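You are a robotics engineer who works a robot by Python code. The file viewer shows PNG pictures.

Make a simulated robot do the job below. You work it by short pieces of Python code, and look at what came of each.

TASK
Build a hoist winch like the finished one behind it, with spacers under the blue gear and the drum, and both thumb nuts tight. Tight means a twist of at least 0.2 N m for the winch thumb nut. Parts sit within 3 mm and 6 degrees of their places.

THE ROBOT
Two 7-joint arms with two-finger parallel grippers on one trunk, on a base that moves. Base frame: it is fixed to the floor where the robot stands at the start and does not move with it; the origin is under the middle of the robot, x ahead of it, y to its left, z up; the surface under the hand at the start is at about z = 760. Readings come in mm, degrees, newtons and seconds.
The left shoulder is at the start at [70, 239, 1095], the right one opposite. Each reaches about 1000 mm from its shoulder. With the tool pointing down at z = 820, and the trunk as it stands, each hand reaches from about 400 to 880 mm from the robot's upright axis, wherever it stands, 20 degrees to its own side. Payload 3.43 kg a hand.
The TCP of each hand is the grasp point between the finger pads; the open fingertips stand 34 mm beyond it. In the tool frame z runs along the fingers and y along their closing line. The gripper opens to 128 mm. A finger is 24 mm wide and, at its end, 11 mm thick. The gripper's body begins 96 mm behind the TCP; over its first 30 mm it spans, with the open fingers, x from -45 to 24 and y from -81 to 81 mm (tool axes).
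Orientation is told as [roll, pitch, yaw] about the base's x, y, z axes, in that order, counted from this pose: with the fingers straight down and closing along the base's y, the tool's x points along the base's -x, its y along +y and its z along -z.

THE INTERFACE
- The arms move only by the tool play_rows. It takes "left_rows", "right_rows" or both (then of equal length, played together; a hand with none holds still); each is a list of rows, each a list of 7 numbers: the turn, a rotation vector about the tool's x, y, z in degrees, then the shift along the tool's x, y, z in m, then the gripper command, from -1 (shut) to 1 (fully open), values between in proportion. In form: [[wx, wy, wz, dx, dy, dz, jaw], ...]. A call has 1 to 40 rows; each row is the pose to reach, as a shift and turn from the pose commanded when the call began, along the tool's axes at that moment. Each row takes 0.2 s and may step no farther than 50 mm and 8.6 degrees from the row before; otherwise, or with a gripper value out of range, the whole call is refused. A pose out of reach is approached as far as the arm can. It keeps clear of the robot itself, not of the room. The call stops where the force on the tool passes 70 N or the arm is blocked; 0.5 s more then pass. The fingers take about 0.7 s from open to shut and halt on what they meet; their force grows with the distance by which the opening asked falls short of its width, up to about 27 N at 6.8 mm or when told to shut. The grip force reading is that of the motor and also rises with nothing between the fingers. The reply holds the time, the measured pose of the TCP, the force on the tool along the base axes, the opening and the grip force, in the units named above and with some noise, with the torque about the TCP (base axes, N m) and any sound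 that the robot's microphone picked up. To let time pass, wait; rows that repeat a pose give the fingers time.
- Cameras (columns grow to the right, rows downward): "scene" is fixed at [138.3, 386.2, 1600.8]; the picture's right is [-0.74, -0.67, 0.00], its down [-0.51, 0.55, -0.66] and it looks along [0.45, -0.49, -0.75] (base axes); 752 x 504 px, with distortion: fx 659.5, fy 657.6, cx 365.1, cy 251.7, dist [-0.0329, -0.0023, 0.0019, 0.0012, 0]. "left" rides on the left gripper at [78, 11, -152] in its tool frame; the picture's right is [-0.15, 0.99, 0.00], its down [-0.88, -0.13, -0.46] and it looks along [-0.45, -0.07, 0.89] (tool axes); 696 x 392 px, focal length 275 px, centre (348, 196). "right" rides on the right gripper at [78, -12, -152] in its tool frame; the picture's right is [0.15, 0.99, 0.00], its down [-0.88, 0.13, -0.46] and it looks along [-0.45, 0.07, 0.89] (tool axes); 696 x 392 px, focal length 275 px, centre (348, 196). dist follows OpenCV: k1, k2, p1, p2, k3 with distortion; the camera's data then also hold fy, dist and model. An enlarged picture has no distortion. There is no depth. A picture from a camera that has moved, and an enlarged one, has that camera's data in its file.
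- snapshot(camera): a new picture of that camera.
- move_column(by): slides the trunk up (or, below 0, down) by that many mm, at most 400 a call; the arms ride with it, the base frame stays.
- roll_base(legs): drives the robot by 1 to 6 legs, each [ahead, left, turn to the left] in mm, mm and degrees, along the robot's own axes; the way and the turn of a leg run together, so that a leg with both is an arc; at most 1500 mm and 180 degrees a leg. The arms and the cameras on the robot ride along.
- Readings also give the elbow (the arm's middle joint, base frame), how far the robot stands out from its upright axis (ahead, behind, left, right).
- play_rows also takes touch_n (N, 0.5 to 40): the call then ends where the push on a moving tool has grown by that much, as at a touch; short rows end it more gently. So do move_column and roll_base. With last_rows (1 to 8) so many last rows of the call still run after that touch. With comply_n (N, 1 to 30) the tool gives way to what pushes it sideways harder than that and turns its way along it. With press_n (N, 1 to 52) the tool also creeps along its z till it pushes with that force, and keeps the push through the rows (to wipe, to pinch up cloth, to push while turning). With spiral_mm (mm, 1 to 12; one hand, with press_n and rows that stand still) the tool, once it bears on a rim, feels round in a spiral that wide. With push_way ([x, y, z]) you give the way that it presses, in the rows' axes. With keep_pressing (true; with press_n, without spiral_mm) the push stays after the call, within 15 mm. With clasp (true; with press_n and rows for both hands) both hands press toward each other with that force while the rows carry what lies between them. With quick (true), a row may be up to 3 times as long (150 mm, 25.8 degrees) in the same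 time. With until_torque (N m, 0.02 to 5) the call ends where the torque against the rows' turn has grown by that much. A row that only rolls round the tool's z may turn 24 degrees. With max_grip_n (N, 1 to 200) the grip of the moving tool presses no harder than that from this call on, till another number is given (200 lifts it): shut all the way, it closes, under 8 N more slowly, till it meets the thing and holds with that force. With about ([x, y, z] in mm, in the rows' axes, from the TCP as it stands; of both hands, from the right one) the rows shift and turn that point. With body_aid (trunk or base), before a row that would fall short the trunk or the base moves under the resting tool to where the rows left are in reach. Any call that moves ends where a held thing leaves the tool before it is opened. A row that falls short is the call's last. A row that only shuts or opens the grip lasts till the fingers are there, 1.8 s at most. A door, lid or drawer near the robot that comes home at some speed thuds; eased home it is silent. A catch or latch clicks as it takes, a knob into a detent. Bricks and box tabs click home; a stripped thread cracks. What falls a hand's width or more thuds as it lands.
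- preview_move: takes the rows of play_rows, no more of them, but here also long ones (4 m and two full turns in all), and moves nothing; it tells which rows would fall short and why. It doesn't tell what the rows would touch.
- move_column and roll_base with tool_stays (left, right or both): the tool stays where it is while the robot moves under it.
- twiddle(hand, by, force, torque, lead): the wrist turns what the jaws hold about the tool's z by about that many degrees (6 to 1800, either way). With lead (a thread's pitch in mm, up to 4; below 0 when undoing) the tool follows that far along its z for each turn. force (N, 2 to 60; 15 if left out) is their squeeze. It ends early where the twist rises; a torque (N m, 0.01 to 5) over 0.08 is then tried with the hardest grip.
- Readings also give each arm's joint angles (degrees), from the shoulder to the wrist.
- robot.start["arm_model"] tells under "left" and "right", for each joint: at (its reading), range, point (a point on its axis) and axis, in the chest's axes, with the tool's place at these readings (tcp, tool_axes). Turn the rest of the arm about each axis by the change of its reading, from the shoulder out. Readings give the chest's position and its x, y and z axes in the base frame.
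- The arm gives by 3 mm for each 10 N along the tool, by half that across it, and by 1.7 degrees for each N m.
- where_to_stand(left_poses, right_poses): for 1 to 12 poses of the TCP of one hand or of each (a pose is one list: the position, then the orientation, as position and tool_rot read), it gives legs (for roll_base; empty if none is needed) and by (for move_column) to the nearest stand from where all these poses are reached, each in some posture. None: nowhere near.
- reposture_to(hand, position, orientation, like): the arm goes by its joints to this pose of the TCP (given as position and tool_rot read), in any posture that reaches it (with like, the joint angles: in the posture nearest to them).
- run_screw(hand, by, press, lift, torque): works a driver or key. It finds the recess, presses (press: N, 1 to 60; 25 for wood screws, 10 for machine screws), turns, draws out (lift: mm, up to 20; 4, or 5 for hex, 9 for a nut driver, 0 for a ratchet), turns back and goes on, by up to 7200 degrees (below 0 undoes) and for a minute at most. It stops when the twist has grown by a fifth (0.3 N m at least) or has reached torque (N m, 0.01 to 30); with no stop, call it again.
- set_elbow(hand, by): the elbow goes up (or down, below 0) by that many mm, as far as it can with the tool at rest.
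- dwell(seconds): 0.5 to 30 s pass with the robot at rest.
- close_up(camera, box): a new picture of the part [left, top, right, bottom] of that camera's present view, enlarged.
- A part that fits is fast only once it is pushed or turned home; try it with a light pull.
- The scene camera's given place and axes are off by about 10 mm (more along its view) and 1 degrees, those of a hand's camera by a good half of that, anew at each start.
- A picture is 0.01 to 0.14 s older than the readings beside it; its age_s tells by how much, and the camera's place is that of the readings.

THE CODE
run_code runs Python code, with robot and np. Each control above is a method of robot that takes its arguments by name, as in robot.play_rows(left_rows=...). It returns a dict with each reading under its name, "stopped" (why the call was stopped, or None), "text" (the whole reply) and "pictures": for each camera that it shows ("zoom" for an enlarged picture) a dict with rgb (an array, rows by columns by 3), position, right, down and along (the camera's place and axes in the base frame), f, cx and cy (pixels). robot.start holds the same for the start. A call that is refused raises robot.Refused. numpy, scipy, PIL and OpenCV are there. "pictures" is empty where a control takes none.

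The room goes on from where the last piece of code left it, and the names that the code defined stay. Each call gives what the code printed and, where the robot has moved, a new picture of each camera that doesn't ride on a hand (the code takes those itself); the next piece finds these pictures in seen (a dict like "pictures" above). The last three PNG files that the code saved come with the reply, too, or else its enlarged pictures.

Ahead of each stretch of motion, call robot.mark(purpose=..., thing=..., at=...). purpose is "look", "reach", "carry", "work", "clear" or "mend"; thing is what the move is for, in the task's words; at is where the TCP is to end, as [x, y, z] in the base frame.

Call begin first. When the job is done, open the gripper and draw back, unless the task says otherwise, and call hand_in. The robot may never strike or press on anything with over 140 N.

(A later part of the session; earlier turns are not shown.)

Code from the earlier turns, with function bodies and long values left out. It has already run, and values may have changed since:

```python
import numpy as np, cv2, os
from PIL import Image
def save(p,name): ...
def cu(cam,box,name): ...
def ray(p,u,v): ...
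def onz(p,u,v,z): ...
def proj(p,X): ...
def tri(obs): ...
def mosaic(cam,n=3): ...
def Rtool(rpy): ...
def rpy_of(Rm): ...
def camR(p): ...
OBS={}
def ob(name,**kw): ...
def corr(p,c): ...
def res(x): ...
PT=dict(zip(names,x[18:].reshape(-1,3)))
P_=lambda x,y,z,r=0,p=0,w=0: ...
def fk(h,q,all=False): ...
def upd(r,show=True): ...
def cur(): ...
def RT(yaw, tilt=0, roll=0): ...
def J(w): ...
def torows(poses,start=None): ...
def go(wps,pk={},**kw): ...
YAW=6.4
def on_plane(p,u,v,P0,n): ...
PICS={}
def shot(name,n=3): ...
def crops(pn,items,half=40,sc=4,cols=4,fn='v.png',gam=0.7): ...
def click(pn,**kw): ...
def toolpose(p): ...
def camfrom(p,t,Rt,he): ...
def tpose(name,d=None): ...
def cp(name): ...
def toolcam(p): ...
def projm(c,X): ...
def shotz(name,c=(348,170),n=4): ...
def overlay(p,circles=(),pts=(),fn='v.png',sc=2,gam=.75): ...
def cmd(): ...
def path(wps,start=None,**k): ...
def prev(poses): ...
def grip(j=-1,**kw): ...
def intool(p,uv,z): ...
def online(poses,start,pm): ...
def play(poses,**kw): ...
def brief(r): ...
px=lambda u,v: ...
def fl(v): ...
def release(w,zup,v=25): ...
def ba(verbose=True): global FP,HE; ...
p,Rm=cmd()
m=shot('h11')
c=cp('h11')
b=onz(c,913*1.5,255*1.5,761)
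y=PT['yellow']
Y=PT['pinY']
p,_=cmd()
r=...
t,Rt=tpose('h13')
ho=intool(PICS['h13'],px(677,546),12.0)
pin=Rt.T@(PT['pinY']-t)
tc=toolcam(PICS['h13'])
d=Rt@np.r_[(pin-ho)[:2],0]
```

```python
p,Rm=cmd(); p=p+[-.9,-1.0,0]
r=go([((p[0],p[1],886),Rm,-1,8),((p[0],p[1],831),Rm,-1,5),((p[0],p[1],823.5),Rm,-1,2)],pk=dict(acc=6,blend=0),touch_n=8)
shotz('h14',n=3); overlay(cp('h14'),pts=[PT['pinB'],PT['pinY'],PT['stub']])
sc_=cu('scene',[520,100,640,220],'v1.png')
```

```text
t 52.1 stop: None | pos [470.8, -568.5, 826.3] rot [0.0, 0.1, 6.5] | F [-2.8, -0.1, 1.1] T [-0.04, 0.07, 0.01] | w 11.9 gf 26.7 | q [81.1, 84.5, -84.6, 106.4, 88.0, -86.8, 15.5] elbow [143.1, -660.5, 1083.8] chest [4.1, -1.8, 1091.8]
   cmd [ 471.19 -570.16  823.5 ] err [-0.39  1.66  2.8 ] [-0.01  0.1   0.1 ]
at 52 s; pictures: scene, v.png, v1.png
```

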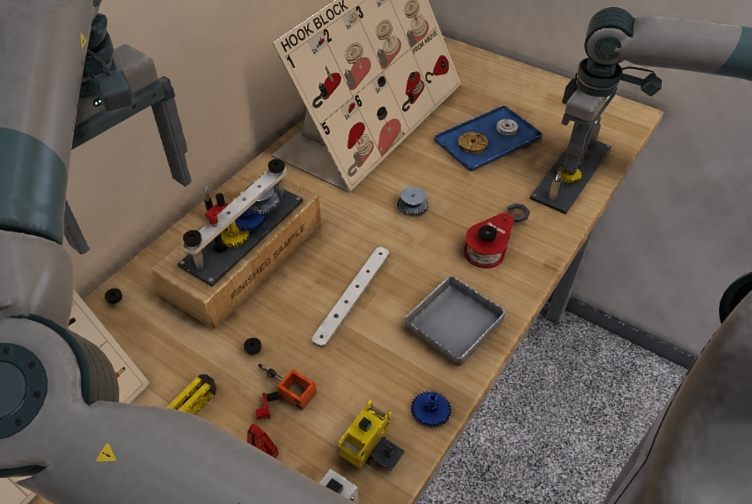

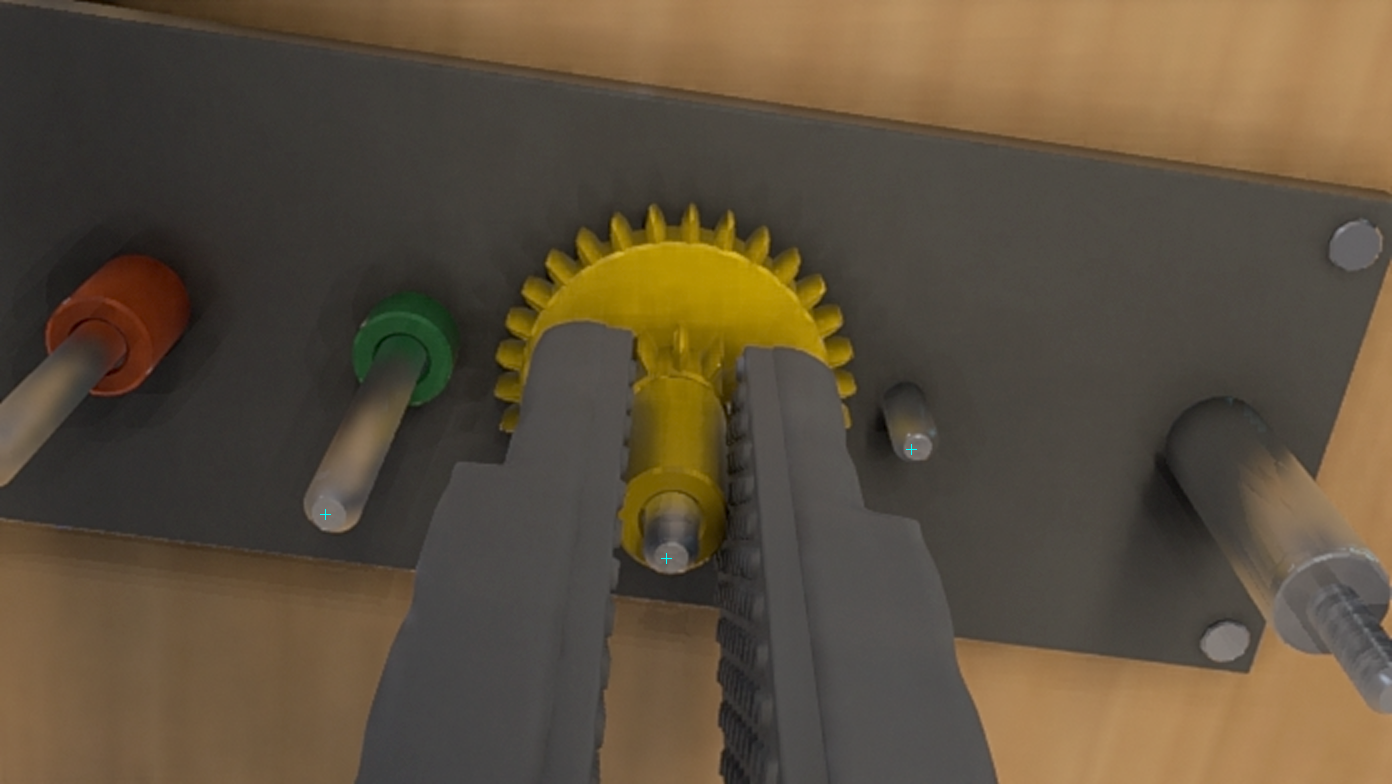

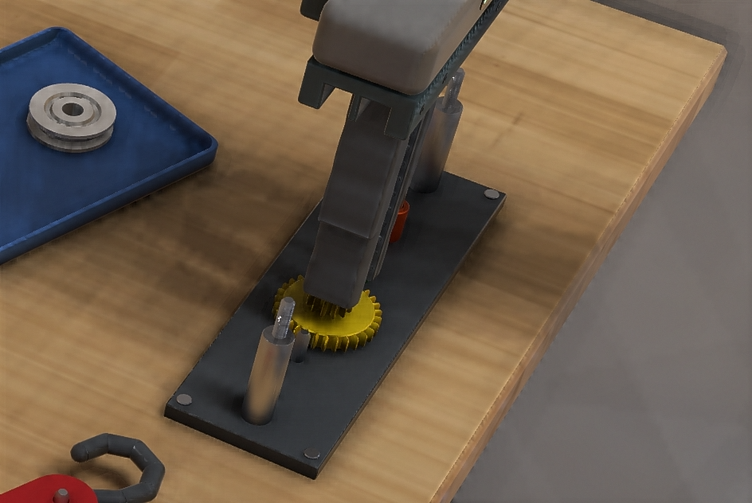

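```python
p,Rm=cmd(); b=PT['blue']
robot.mark(purpose='clear',thing='yellow gear',at=fl([p[0],p[1],885]))
release(19,885)
robot.mark(purpose='reach',thing='blue gear',at=fl([b[0],b[1],813]))
r=go([((p[0],p[1],868),Rm,J(19),30),((p[0],p[1],905),Rm,J(20)),((b[0]+1,b[1],900),Rm,J(28),47),((b[0]+1,b[1],845),Rm,J(28),22),((b[0]+1,b[1],812.5),Rm,J(24),11)],pk=dict(blend=35,v=47))
shotz('h15',n=3); overlay(cp('h15'),[(b,6.4)],[b],fn='v0.png')
t,Rt=tpose('h15'); print(Rt.T@(b-t))
```

```text
t 53.1 stop: None | pos [471.3, -569.2, 826.1] rot [0.0, 0.2, 6.4] | F [0.0, -0.2, -0.6] T [-0.01, 0.02, 0.05] | w 18.7 gf 0.1 | q [81.1, 84.4, -84.6, 106.2, 88.0, -86.8, 15.4] elbow [142.3, -661.9, 1081.6] chest [4.6, -1.8, 1091.8]
    right_mean force : [-1.47, -0.43, 0.66]
   cmd [ 471.19 -570.16  823.5 ] err [0.11 0.96 2.6 ] [-0.02  0.2  -0.  ]
t 58.7 stop: None | pos [375.1, -11.8, 812.7] rot [0.1, 0.1, 6.7] | F [0.7, 0.4, -0.1] T [0.0, 0.04, -0.01] | w 24.6 gf 0.1 | q [86.9, 16.4, -93.2, 132.2, 84.9, -89.0, 109.3] elbow [491.0, -326.4, 1060.6] chest [4.4, -0.3, 1085.2]
   cmd [376.75 -13.05 812.5 ] err [-1.65  1.25  0.2 ] [0.09 0.11 0.3 ]
[-0.31 -1.52 16.04]
at 59 s; pictures: scene, v0.png
```

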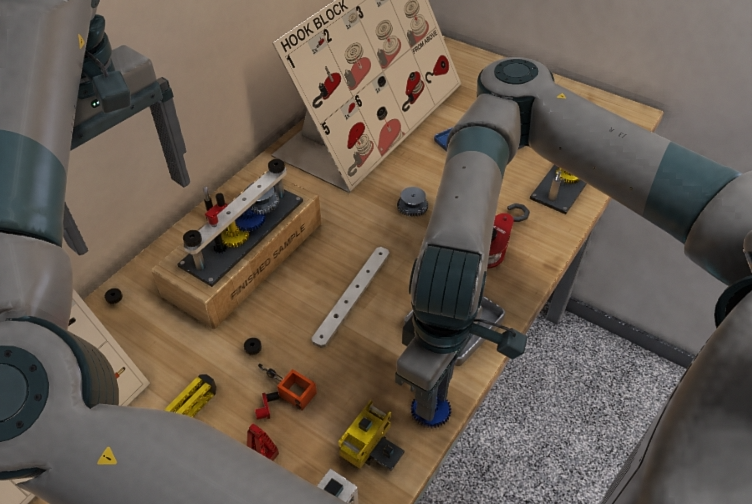

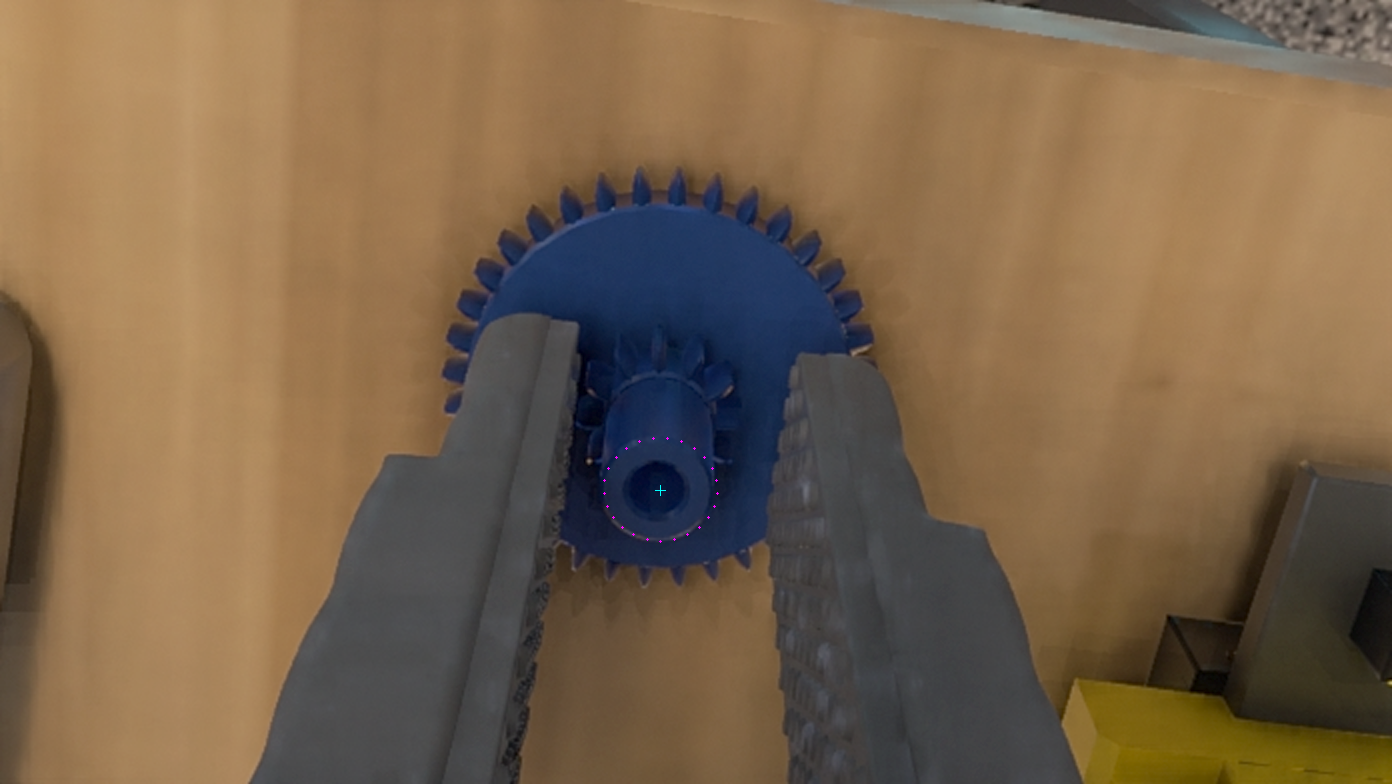

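```python
p,Rm=cmd(); p=p+[0,-1.4,.6]
r=play([(p,Rm,J(18)),(p,Rm,-1)])
print(r['right_grip_width'],r['right_gripper_force'])
if r['right_gripper_force']<20: r=grip()
shotz('h16',n=3); overlay(cp('h16'),[(b,6.4)],[b],fn='v0.png')
assert 10<r['right_grip_width']<14
B=PT['pinB']
robot.mark(purpose='carry',thing='blue gear',at=fl([B[0],B[1],829]))
r=go([((p[0],p[1],915),RT(YAW),-1),((B[0]-.3,B[1]-.7,918),RT(YAW),-1),((B[0]-.3,B[1]-.7,892),RT(YAW),-1,20)],pk=dict(blend=55,v=47))
shotz('h17',c=(360,160),n=2.5); overlay(cp('h17'),pts=[PT[k] for k in ('pinB','pinY','pinD','postA','postB','stub','sc0','sc1','sc2','sc3')])
```

```text
t 59.3 stop: None | pos [375.0, -11.9, 813.5] rot [0.1, 0.1, 6.7] | F [0.4, -0.2, 0.9] T [-0.05, -0.02, -0.02] | w 11.8 gf 27.1 | q [86.8, 16.6, -93.2, 132.4, 84.9, -89.0, 109.3] elbow [490.6, -329.8, 1058.8] chest [4.5, -0.3, 1085.2]
   cmd [376.75 -14.45 813.1 ] err [-1.75  2.55  0.4 ] [0.09 0.11 0.3 ]
11.8 27.1
t 64.5 stop: None | pos [474.7, -605.8, 892.1] rot [-0.1, 0.0, 6.7] | F [0.1, -0.6, -0.3] T [0.0, -0.02, -0.02] | w 11.8 gf 27.0 | q [86.4, 84.6, -78.5, 100.4, 91.0, -97.7, 9.2] elbow [145.7, -663.0, 1086.4] chest [4.0, -1.7, 1082.9]
   cmd [ 475.57 -605.72  892.  ] err [-0.87 -0.08  0.1 ] [-0.1  -0.01  0.3 ]
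at 64 s; pictures: scene, v0.png, v.png
```

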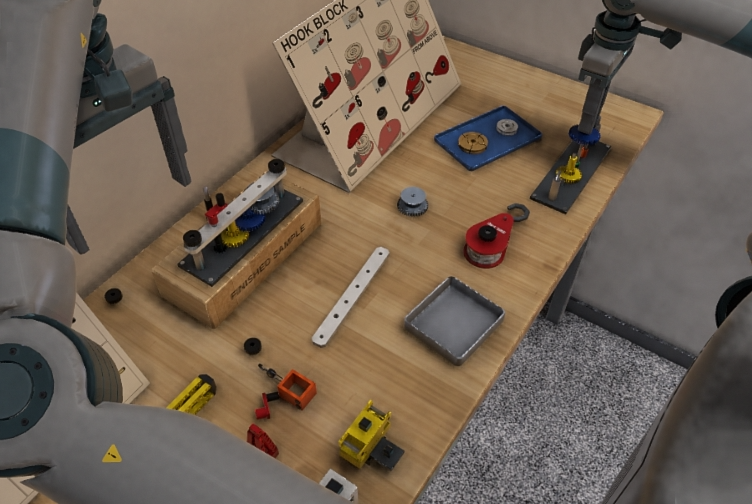

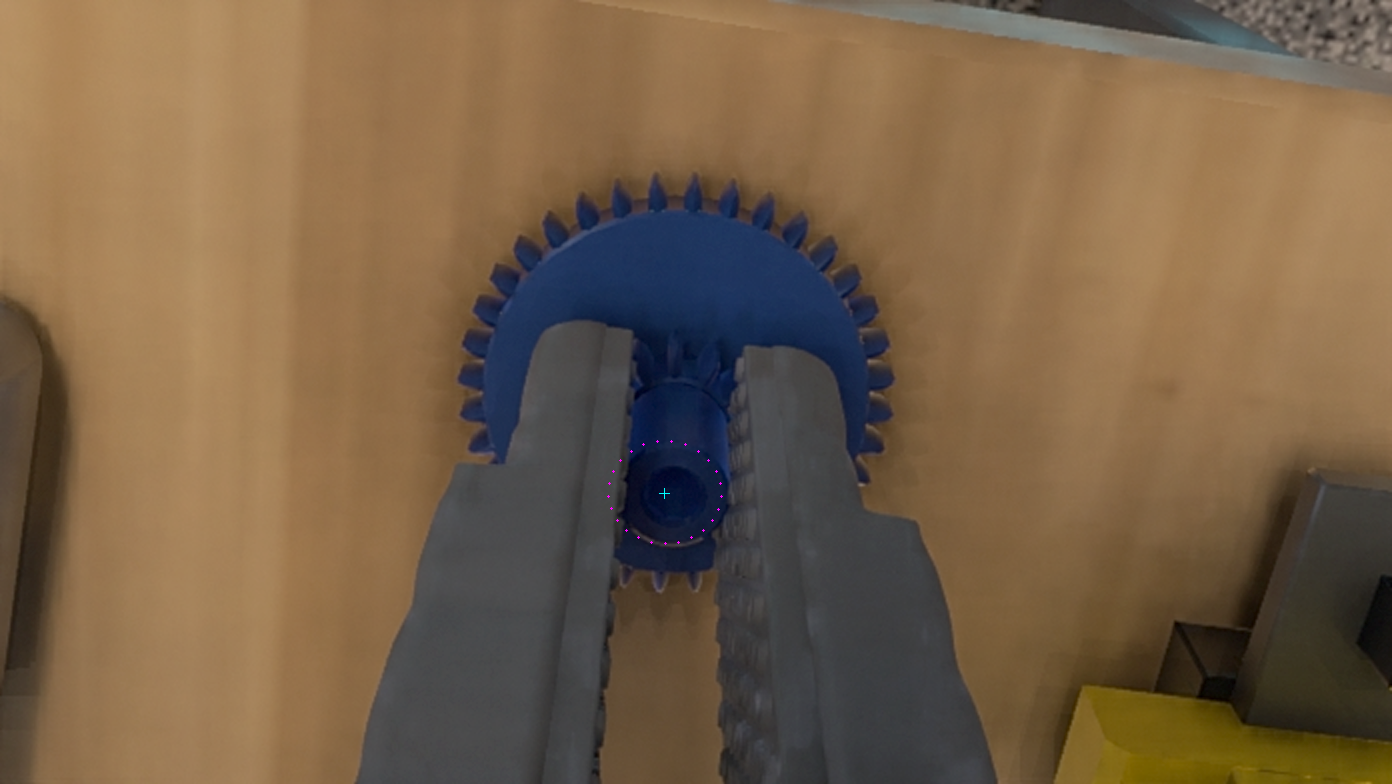

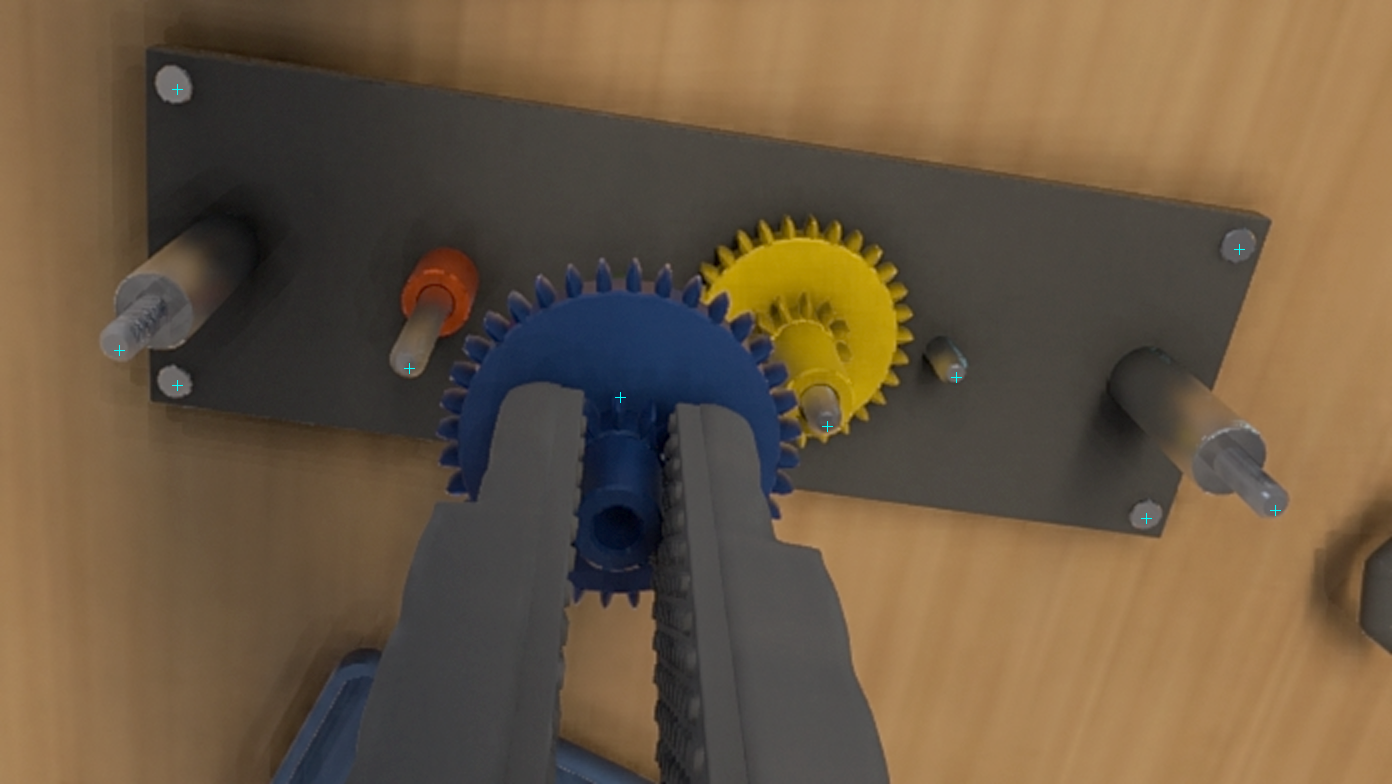

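```python
for k,u in dict(pinD=(407,362),pinY=(825,420),stub=(956,371),sc2=(173,84),sc3=(174,381),sc1=(1238,245),sc0=(1146,514),postA=(1275,503),postB=(116,345)).items(): OBS[k]['h17']=px(*u)
for k,u in dict(pinY=(671,555),pinB=(329,513),stub=(917,446),sc1=(1355,245),sc0=(1224,641)).items(): OBS[k]['h14']=px(*u)
SD=ba()
t,Rt=tpose('h17'); ho=intool(PICS['h17'],px(617,526),17.0); pin=Rt.T@(PT['pinB']-t)
print('tool',t,'held',ho,intool(PICS['h16'],px(674,496),17.0),'pin',pin)
d=Rt@np.r_[(pin-ho)[:2],0]; print('shift',d)
ROW=np.degrees(np.arctan2(*(PT['postA']-PT['postB'])[[1,0]])); print('row dir',ROW)
def phases(cam,uvs,z,c,n,Rm=np.eye(3)):
    out=[]
    for u in uvs:
        v=Rm@(onz(cam,*px(*u),z)-c); out.append((np.hypot(v[0],v[1]),(np.degrees(np.arctan2(v[1],v[0]))-ROW)/(360/n)%1))
    return np.array(out).T
print('blue',phases(toolcam(PICS['h17']),[(604,259),(636,259),(669,264),(699,276),(726,293),(753,314),(541,275),(441,430)],50,ho,36,Rt))
print('yel small',phases(cp('h17'),[(807,293),(829,302),(846,322),(781,297)],781.5,PT['pinY'],12))
overlay(toolcam(PICS['h17']),[(ho,6.4),(ho+[0,0,28.3],24.9),(ho+[0,0,32],28.5)],fn='v0.png')
```

```text
cost 39.9 HE [-0.14  3.6  -0.42  0.32 -0.02  0.49] sd [0.81 0.22 1.09 0.1  0.05 0.04] FP [11.52  0.86 33.95]
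  h5 [ 0.32 -0.38 -0.27 -0.01 -0.01 -0.01]
  h6 [-0.51 -0.16 -0.47  0.   -0.   -0.  ]
  h7 [-0.62 -0.57 -0.13 -0.    0.01 -0.01]
  h9 [-0.55  0.37  0.31  0.01  0.02  0.04]
tool [ 475.88 -604.64  892.32] held [-0.84 -0.05 17.  ] [-1.24  0.11 17.  ] pin [ 0.18 -0.42 68.84]
shift [-0.97 -0.48  0.  ]
row dir 96.23271380739138
blue [[28.46 28.52 28.67 28.53 28.35 28.59 28.41 27.99]
 [ 0.25  0.29  0.29  0.32  0.34  0.28  0.22  0.55]]
yel small [[10.75 10.41 10.23 10.72]
 [ 0.11  0.24  0.23  0.02]]
at 64 s; pictures: v0.png
```

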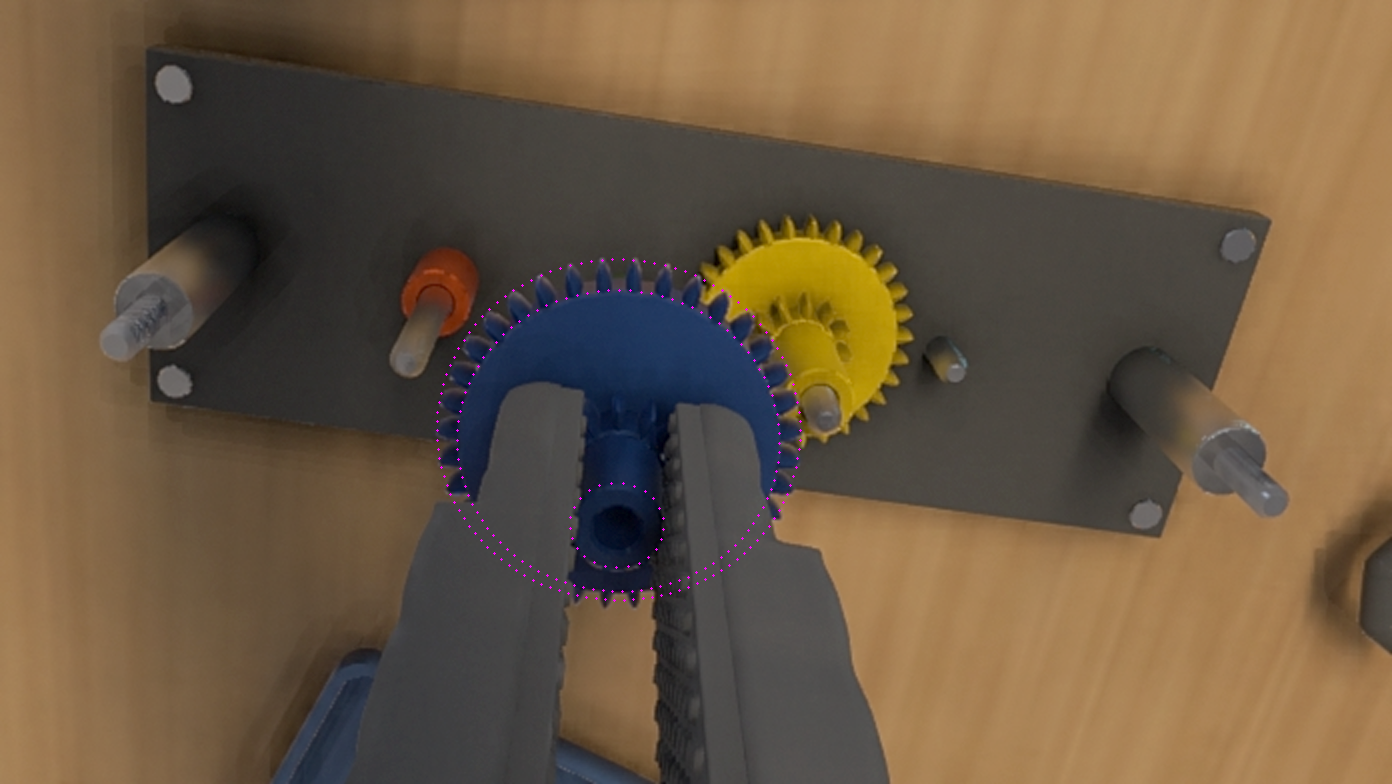

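```python
p,Rm=cmd(); p=p+[-1.0,-.4,0]; Rm=RT(YAW+.4)
r=go([((p[0],p[1],882),Rm,-1,8),((p[0],p[1],840),Rm,-1,5),((p[0],p[1],826.5),Rm,-1,2.5)],pk=dict(acc=6,blend=0),touch_n=8)
shotz('h18',n=3); overlay(cp('h18'),pts=[PT['pinB'],PT['pinY'],PT['stub'],PT['pinD']])
sc_=cu('scene',[520,100,640,220],'v1.png')
```

```text
t 68.2 stop: None | pos [475.7, -605.8, 829.8] rot [-0.2, -0.2, 6.6] | F [1.0, -2.1, 3.5] T [-0.04, 0.01, 0.03] | w 11.8 gf 27.1 | q [79.3, 85.2, -81.5, 101.0, 88.5, -87.8, 9.1] elbow [137.7, -664.0, 1081.6] chest [3.1, -2.1, 1087.8]
   cmd [ 474.57 -606.12  826.5 ] err [1.13 0.32 3.3 ] [-0.18 -0.22 -0.2 ]
at 68 s; pictures: scene, v.png, v1.png
```

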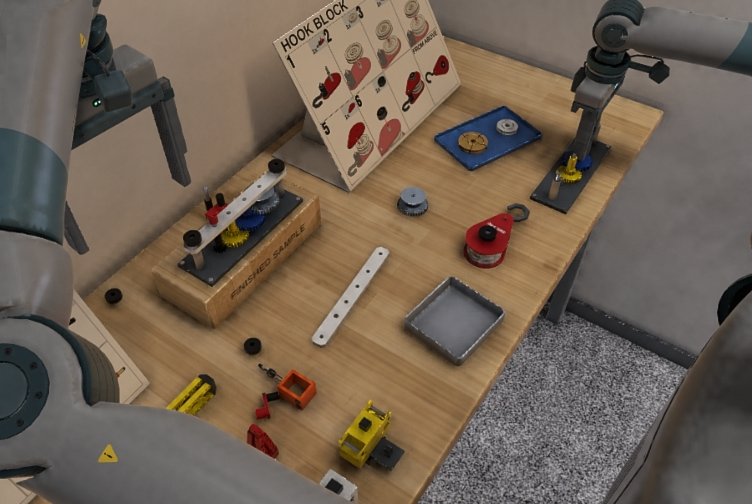

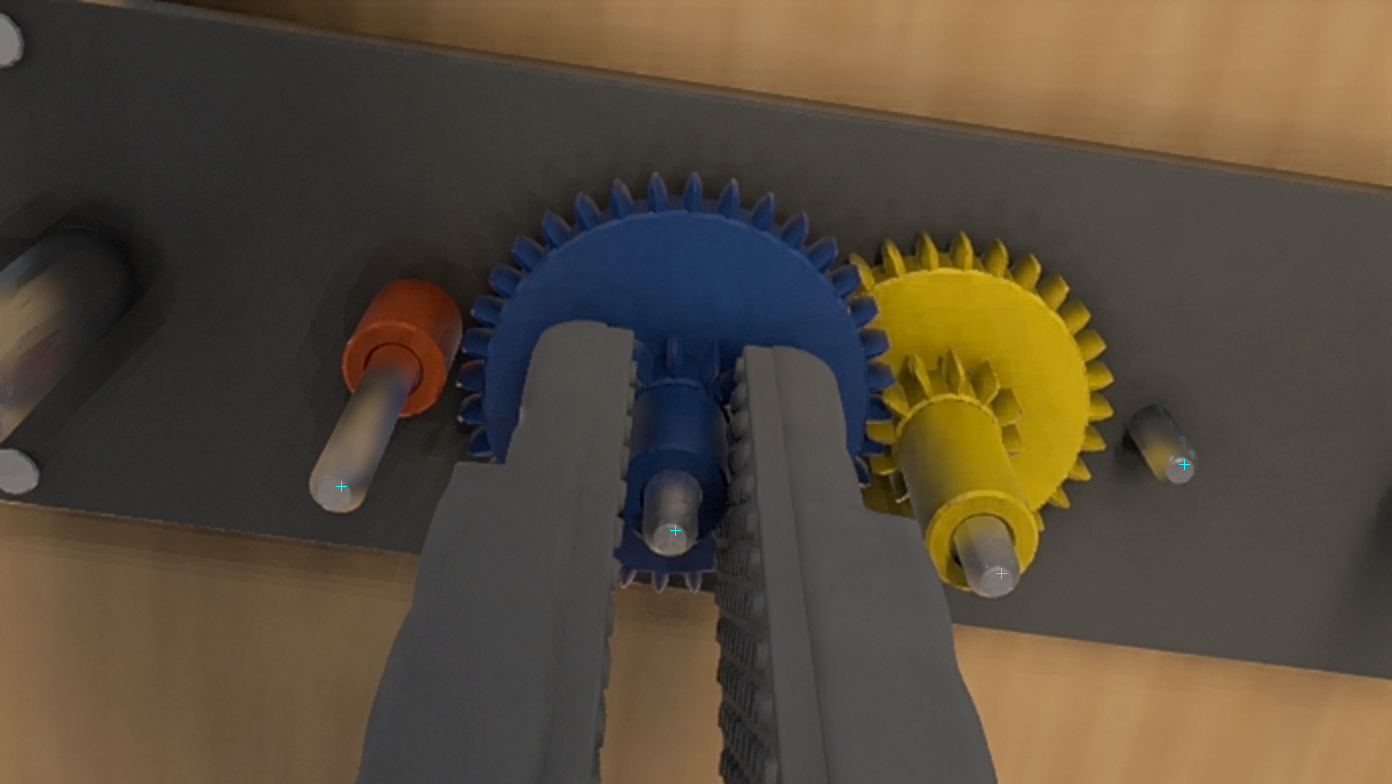

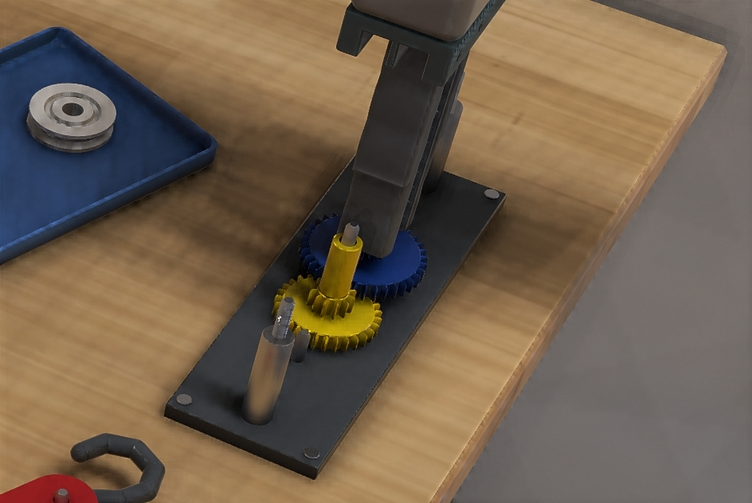

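```python
for k,u in dict(pinY=(997,580),pinB=(670,539),pinD=(336,494),stub=(1180,470)).items(): OBS[k]['h18']=px(*u)
p,Rm=cmd(); dr=PT['drum']
robot.mark(purpose='clear',thing='blue gear',at=fl([p[0],p[1],885]))
release(18,885)
robot.mark(purpose='reach',thing='drum',at=fl([dr[0],dr[1],805]))
r=go([((p[0],p[1],870),Rm,J(18),30),((p[0],p[1],900),Rm,J(20)),((dr[0],dr[1],885),RT(50),J(64),47),((dr[0],dr[1],836),RT(50),J(64),22)],pk=dict(blend=35,v=47))
m=shot('h19'); Image.fromarray(m['rgb']).resize((1392,784),Image.LANCZOS).save('v.png')
crops('h19',['drum','br5','br4','br3','br2','br1','hb1','po1'],half=35,sc=5,cols=4,fn='v1.png')
shotz('h19z',n=4); overlay(cp('h19z'),[(dr,23),(dr-[0,0,18],23),(dr-[0,0,24],28.5)],[dr],fn='v2.png')
```

```text
t 69.2 stop: None | pos [475.0, -606.2, 829.1] rot [0.1, 0.1, 6.8] | F [0.1, 0.5, -0.3] T [0.0, 0.03, 0.0] | w 17.8 gf 0.1 | q [79.3, 85.0, -81.4, 100.7, 88.7, -88.0, 8.9] elbow [138.8, -662.7, 1076.1] chest [3.4, -2.4, 1087.6]
    right_mean force : [0.01, -0.13, 0.25]
   cmd [ 474.57 -606.12  826.5 ] err [ 0.43 -0.08  2.6 ] [ 0.09  0.11 -0.  ]
t 72.8 stop: None | pos [650.1, -318.0, 838.6] rot [0.2, -0.2, 50.2] | F [-0.4, -0.9, -0.2] T [0.0, 0.0, -0.03] | w 63.8 gf 0.0 | q [81.4, 47.1, -78.8, 92.6, 84.2, -94.6, -5.5] elbow [382.4, -531.6, 1051.3] chest [4.6, -1.0, 1093.5]
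   cmd [ 649.63 -319.71  836.  ] err [0.47 1.71 2.6 ] [0.28 0.03 0.2 ]
at 73 s; pictures: scene, v.png, v1.png, v2.png
```

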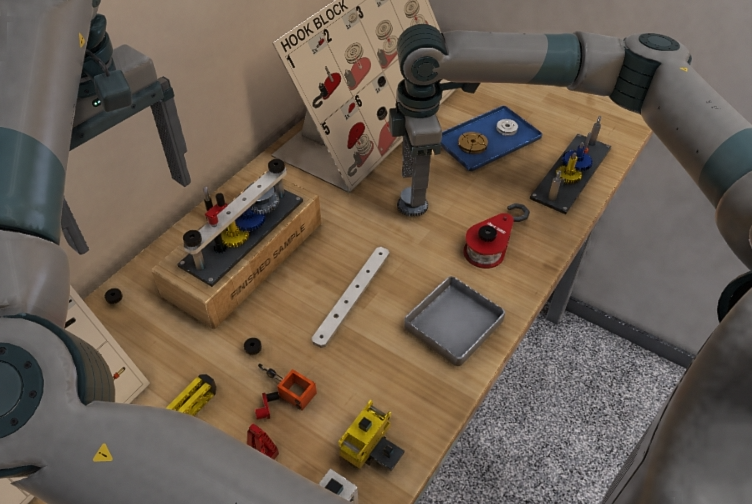

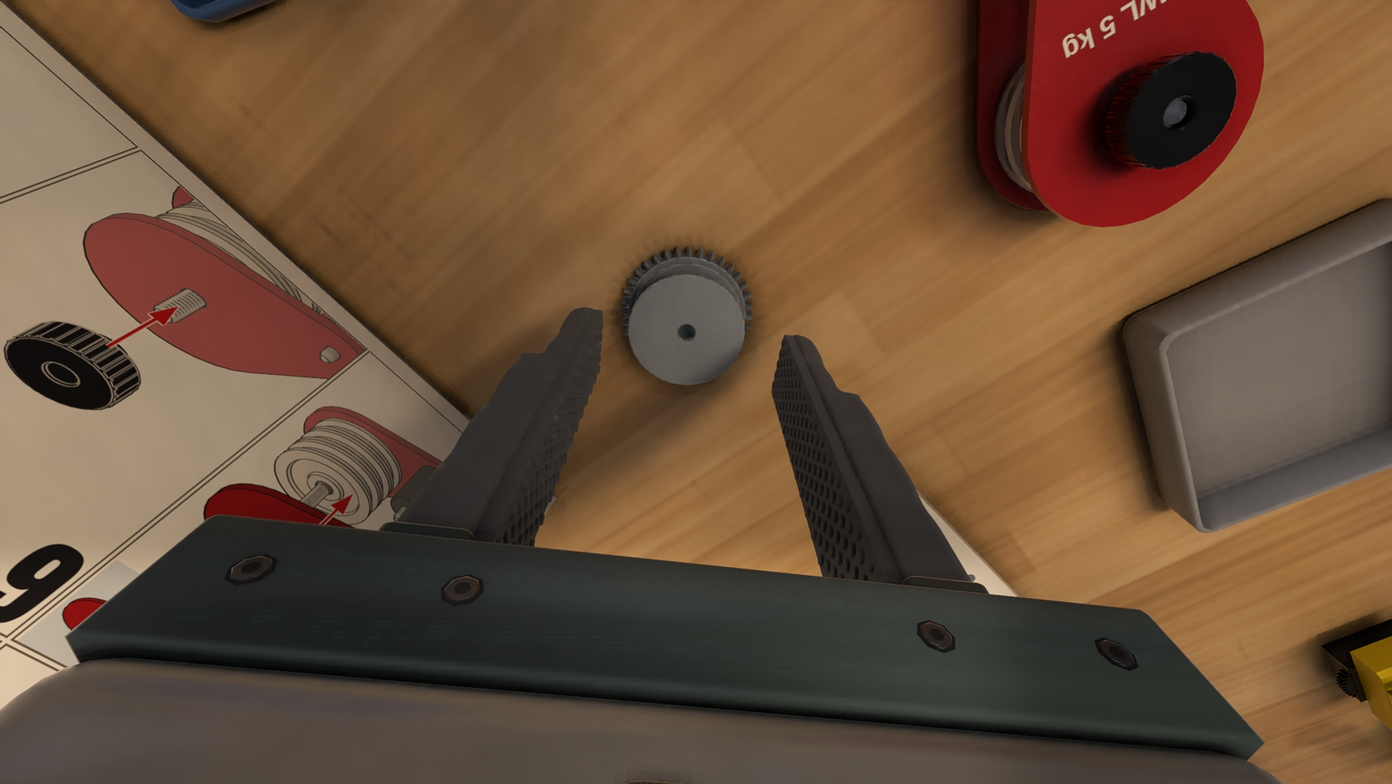

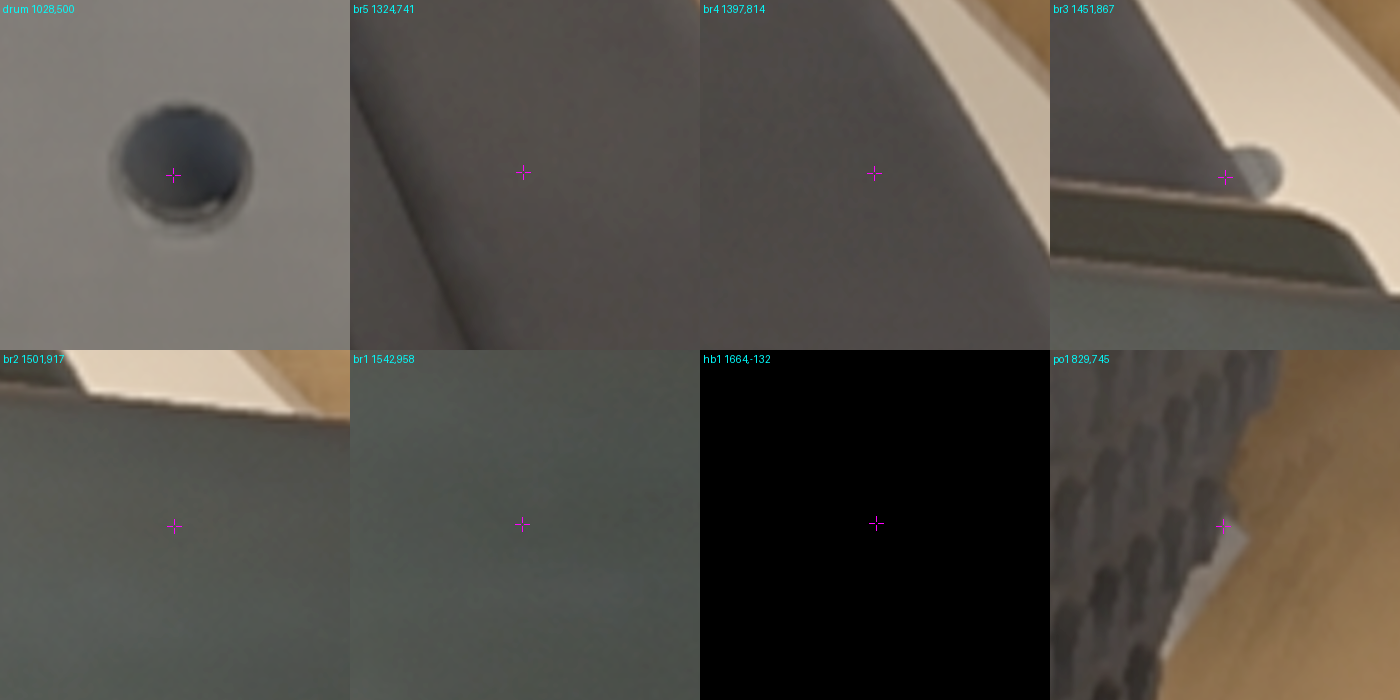

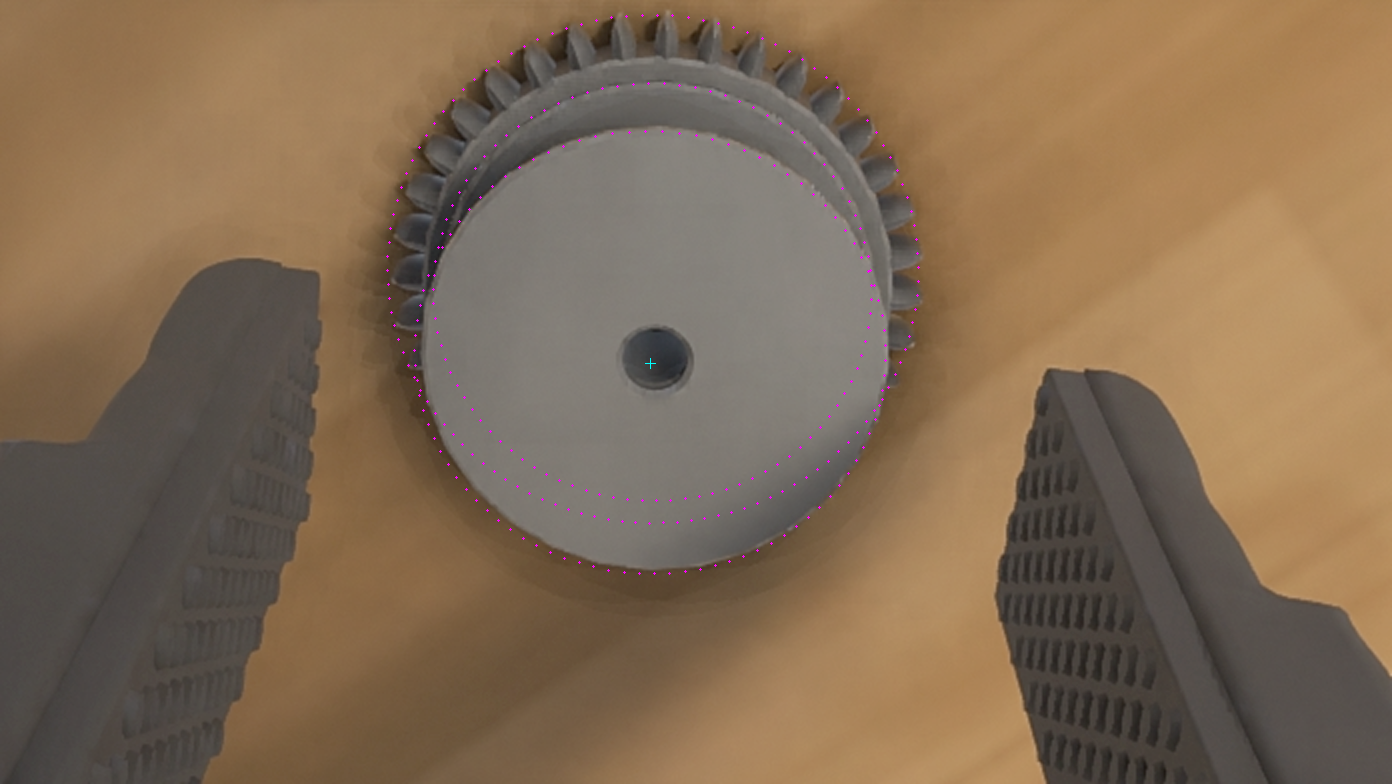

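```python
click('h19',drum=(181,170)); OBS['drum']['h19z']=px(655,360)
dr=PT['drum']
r=go([((dr[0],dr[1]-.6,812),RT(50),J(57),12),((dr[0],dr[1]-.6,802.3),RT(50),J(55),4)],pk=dict(v=16,acc=8,blend=0))
r=grip()
shotz('h20',n=3); overlay(cp('h20'),[(dr,23)],[dr],fn='v0.png')
assert 42<r['right_grip_width']<48
Dp=PT['pinD']
robot.mark(purpose='carry',thing='drum',at=fl([Dp[0],Dp[1],829]))
p,_=cmd(); Y2=ROW
r=go([((p[0],p[1],905),RT(52),-1),((Dp[0]-.5,Dp[1]-.7,915),RT(Y2),-1),((Dp[0]-.5,Dp[1]-.7,886),RT(Y2),-1,20)],pk=dict(blend=40,v=47))
m=shot('h21'); Image.fromarray(m['rgb']).resize((1392,784),Image.LANCZOS).save('v.png')
crops('h21',['sc2','sc3','postB','sc0','sc1','pinB','pinY','hb1'],half=30,sc=5,cols=4,fn='v1.png')
```

```text
t 74.8 stop: None | pos [648.6, -319.0, 804.8] rot [0.0, -0.1, 50.3] | F [0.1, 0.5, 0.1] T [-0.01, -0.03, -0.02] | w 55.0 gf 0.1 | q [79.8, 47.1, -81.2, 92.4, 82.9, -91.3, -5.6] elbow [382.4, -532.5, 1036.1] chest [5.5, -0.6, 1087.3]
   cmd [ 649.63 -320.31  802.3 ] err [-1.03  1.31  2.5 ] [ 0.08 -0.06  0.3 ]
t 75.9 stop: None | pos [648.7, -319.5, 805.1] rot [0.0, 0.0, 50.3] | F [-0.4, -0.4, 0.6] T [-0.06, -0.02, 0.0] | w 45.0 gf 27.1 | q [79.8, 47.1, -81.2, 92.2, 82.9, -91.4, -5.7] elbow [382.4, -532.5, 1036.1] chest [5.3, -0.6, 1087.3]
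    right_mean force : [-0.14, -0.08, 0.52]
   cmd [ 649.63 -320.31  802.3 ] err [-0.93  0.81  2.8 ] [0.  0.  0.3]
t 79.4 stop: None | pos [479.6, -641.1, 887.7] rot [-0.2, -0.2, 96.5] | F [-0.3, 0.3, -0.1] T [-0.01, 0.01, -0.03] | w 45.0 gf 26.7 | q [82.5, 84.8, -75.5, 94.5, 89.9, -96.8, -86.9] elbow [140.8, -664.1, 1084.6] chest [4.2, -2.1, 1085.9]
   cmd [ 479.09 -641.46  886.  ] err [0.51 0.36 1.7 ] [ 0.22 -0.18  0.27]
at 79 s; pictures: scene, v0.png, v.png, v1.png
```

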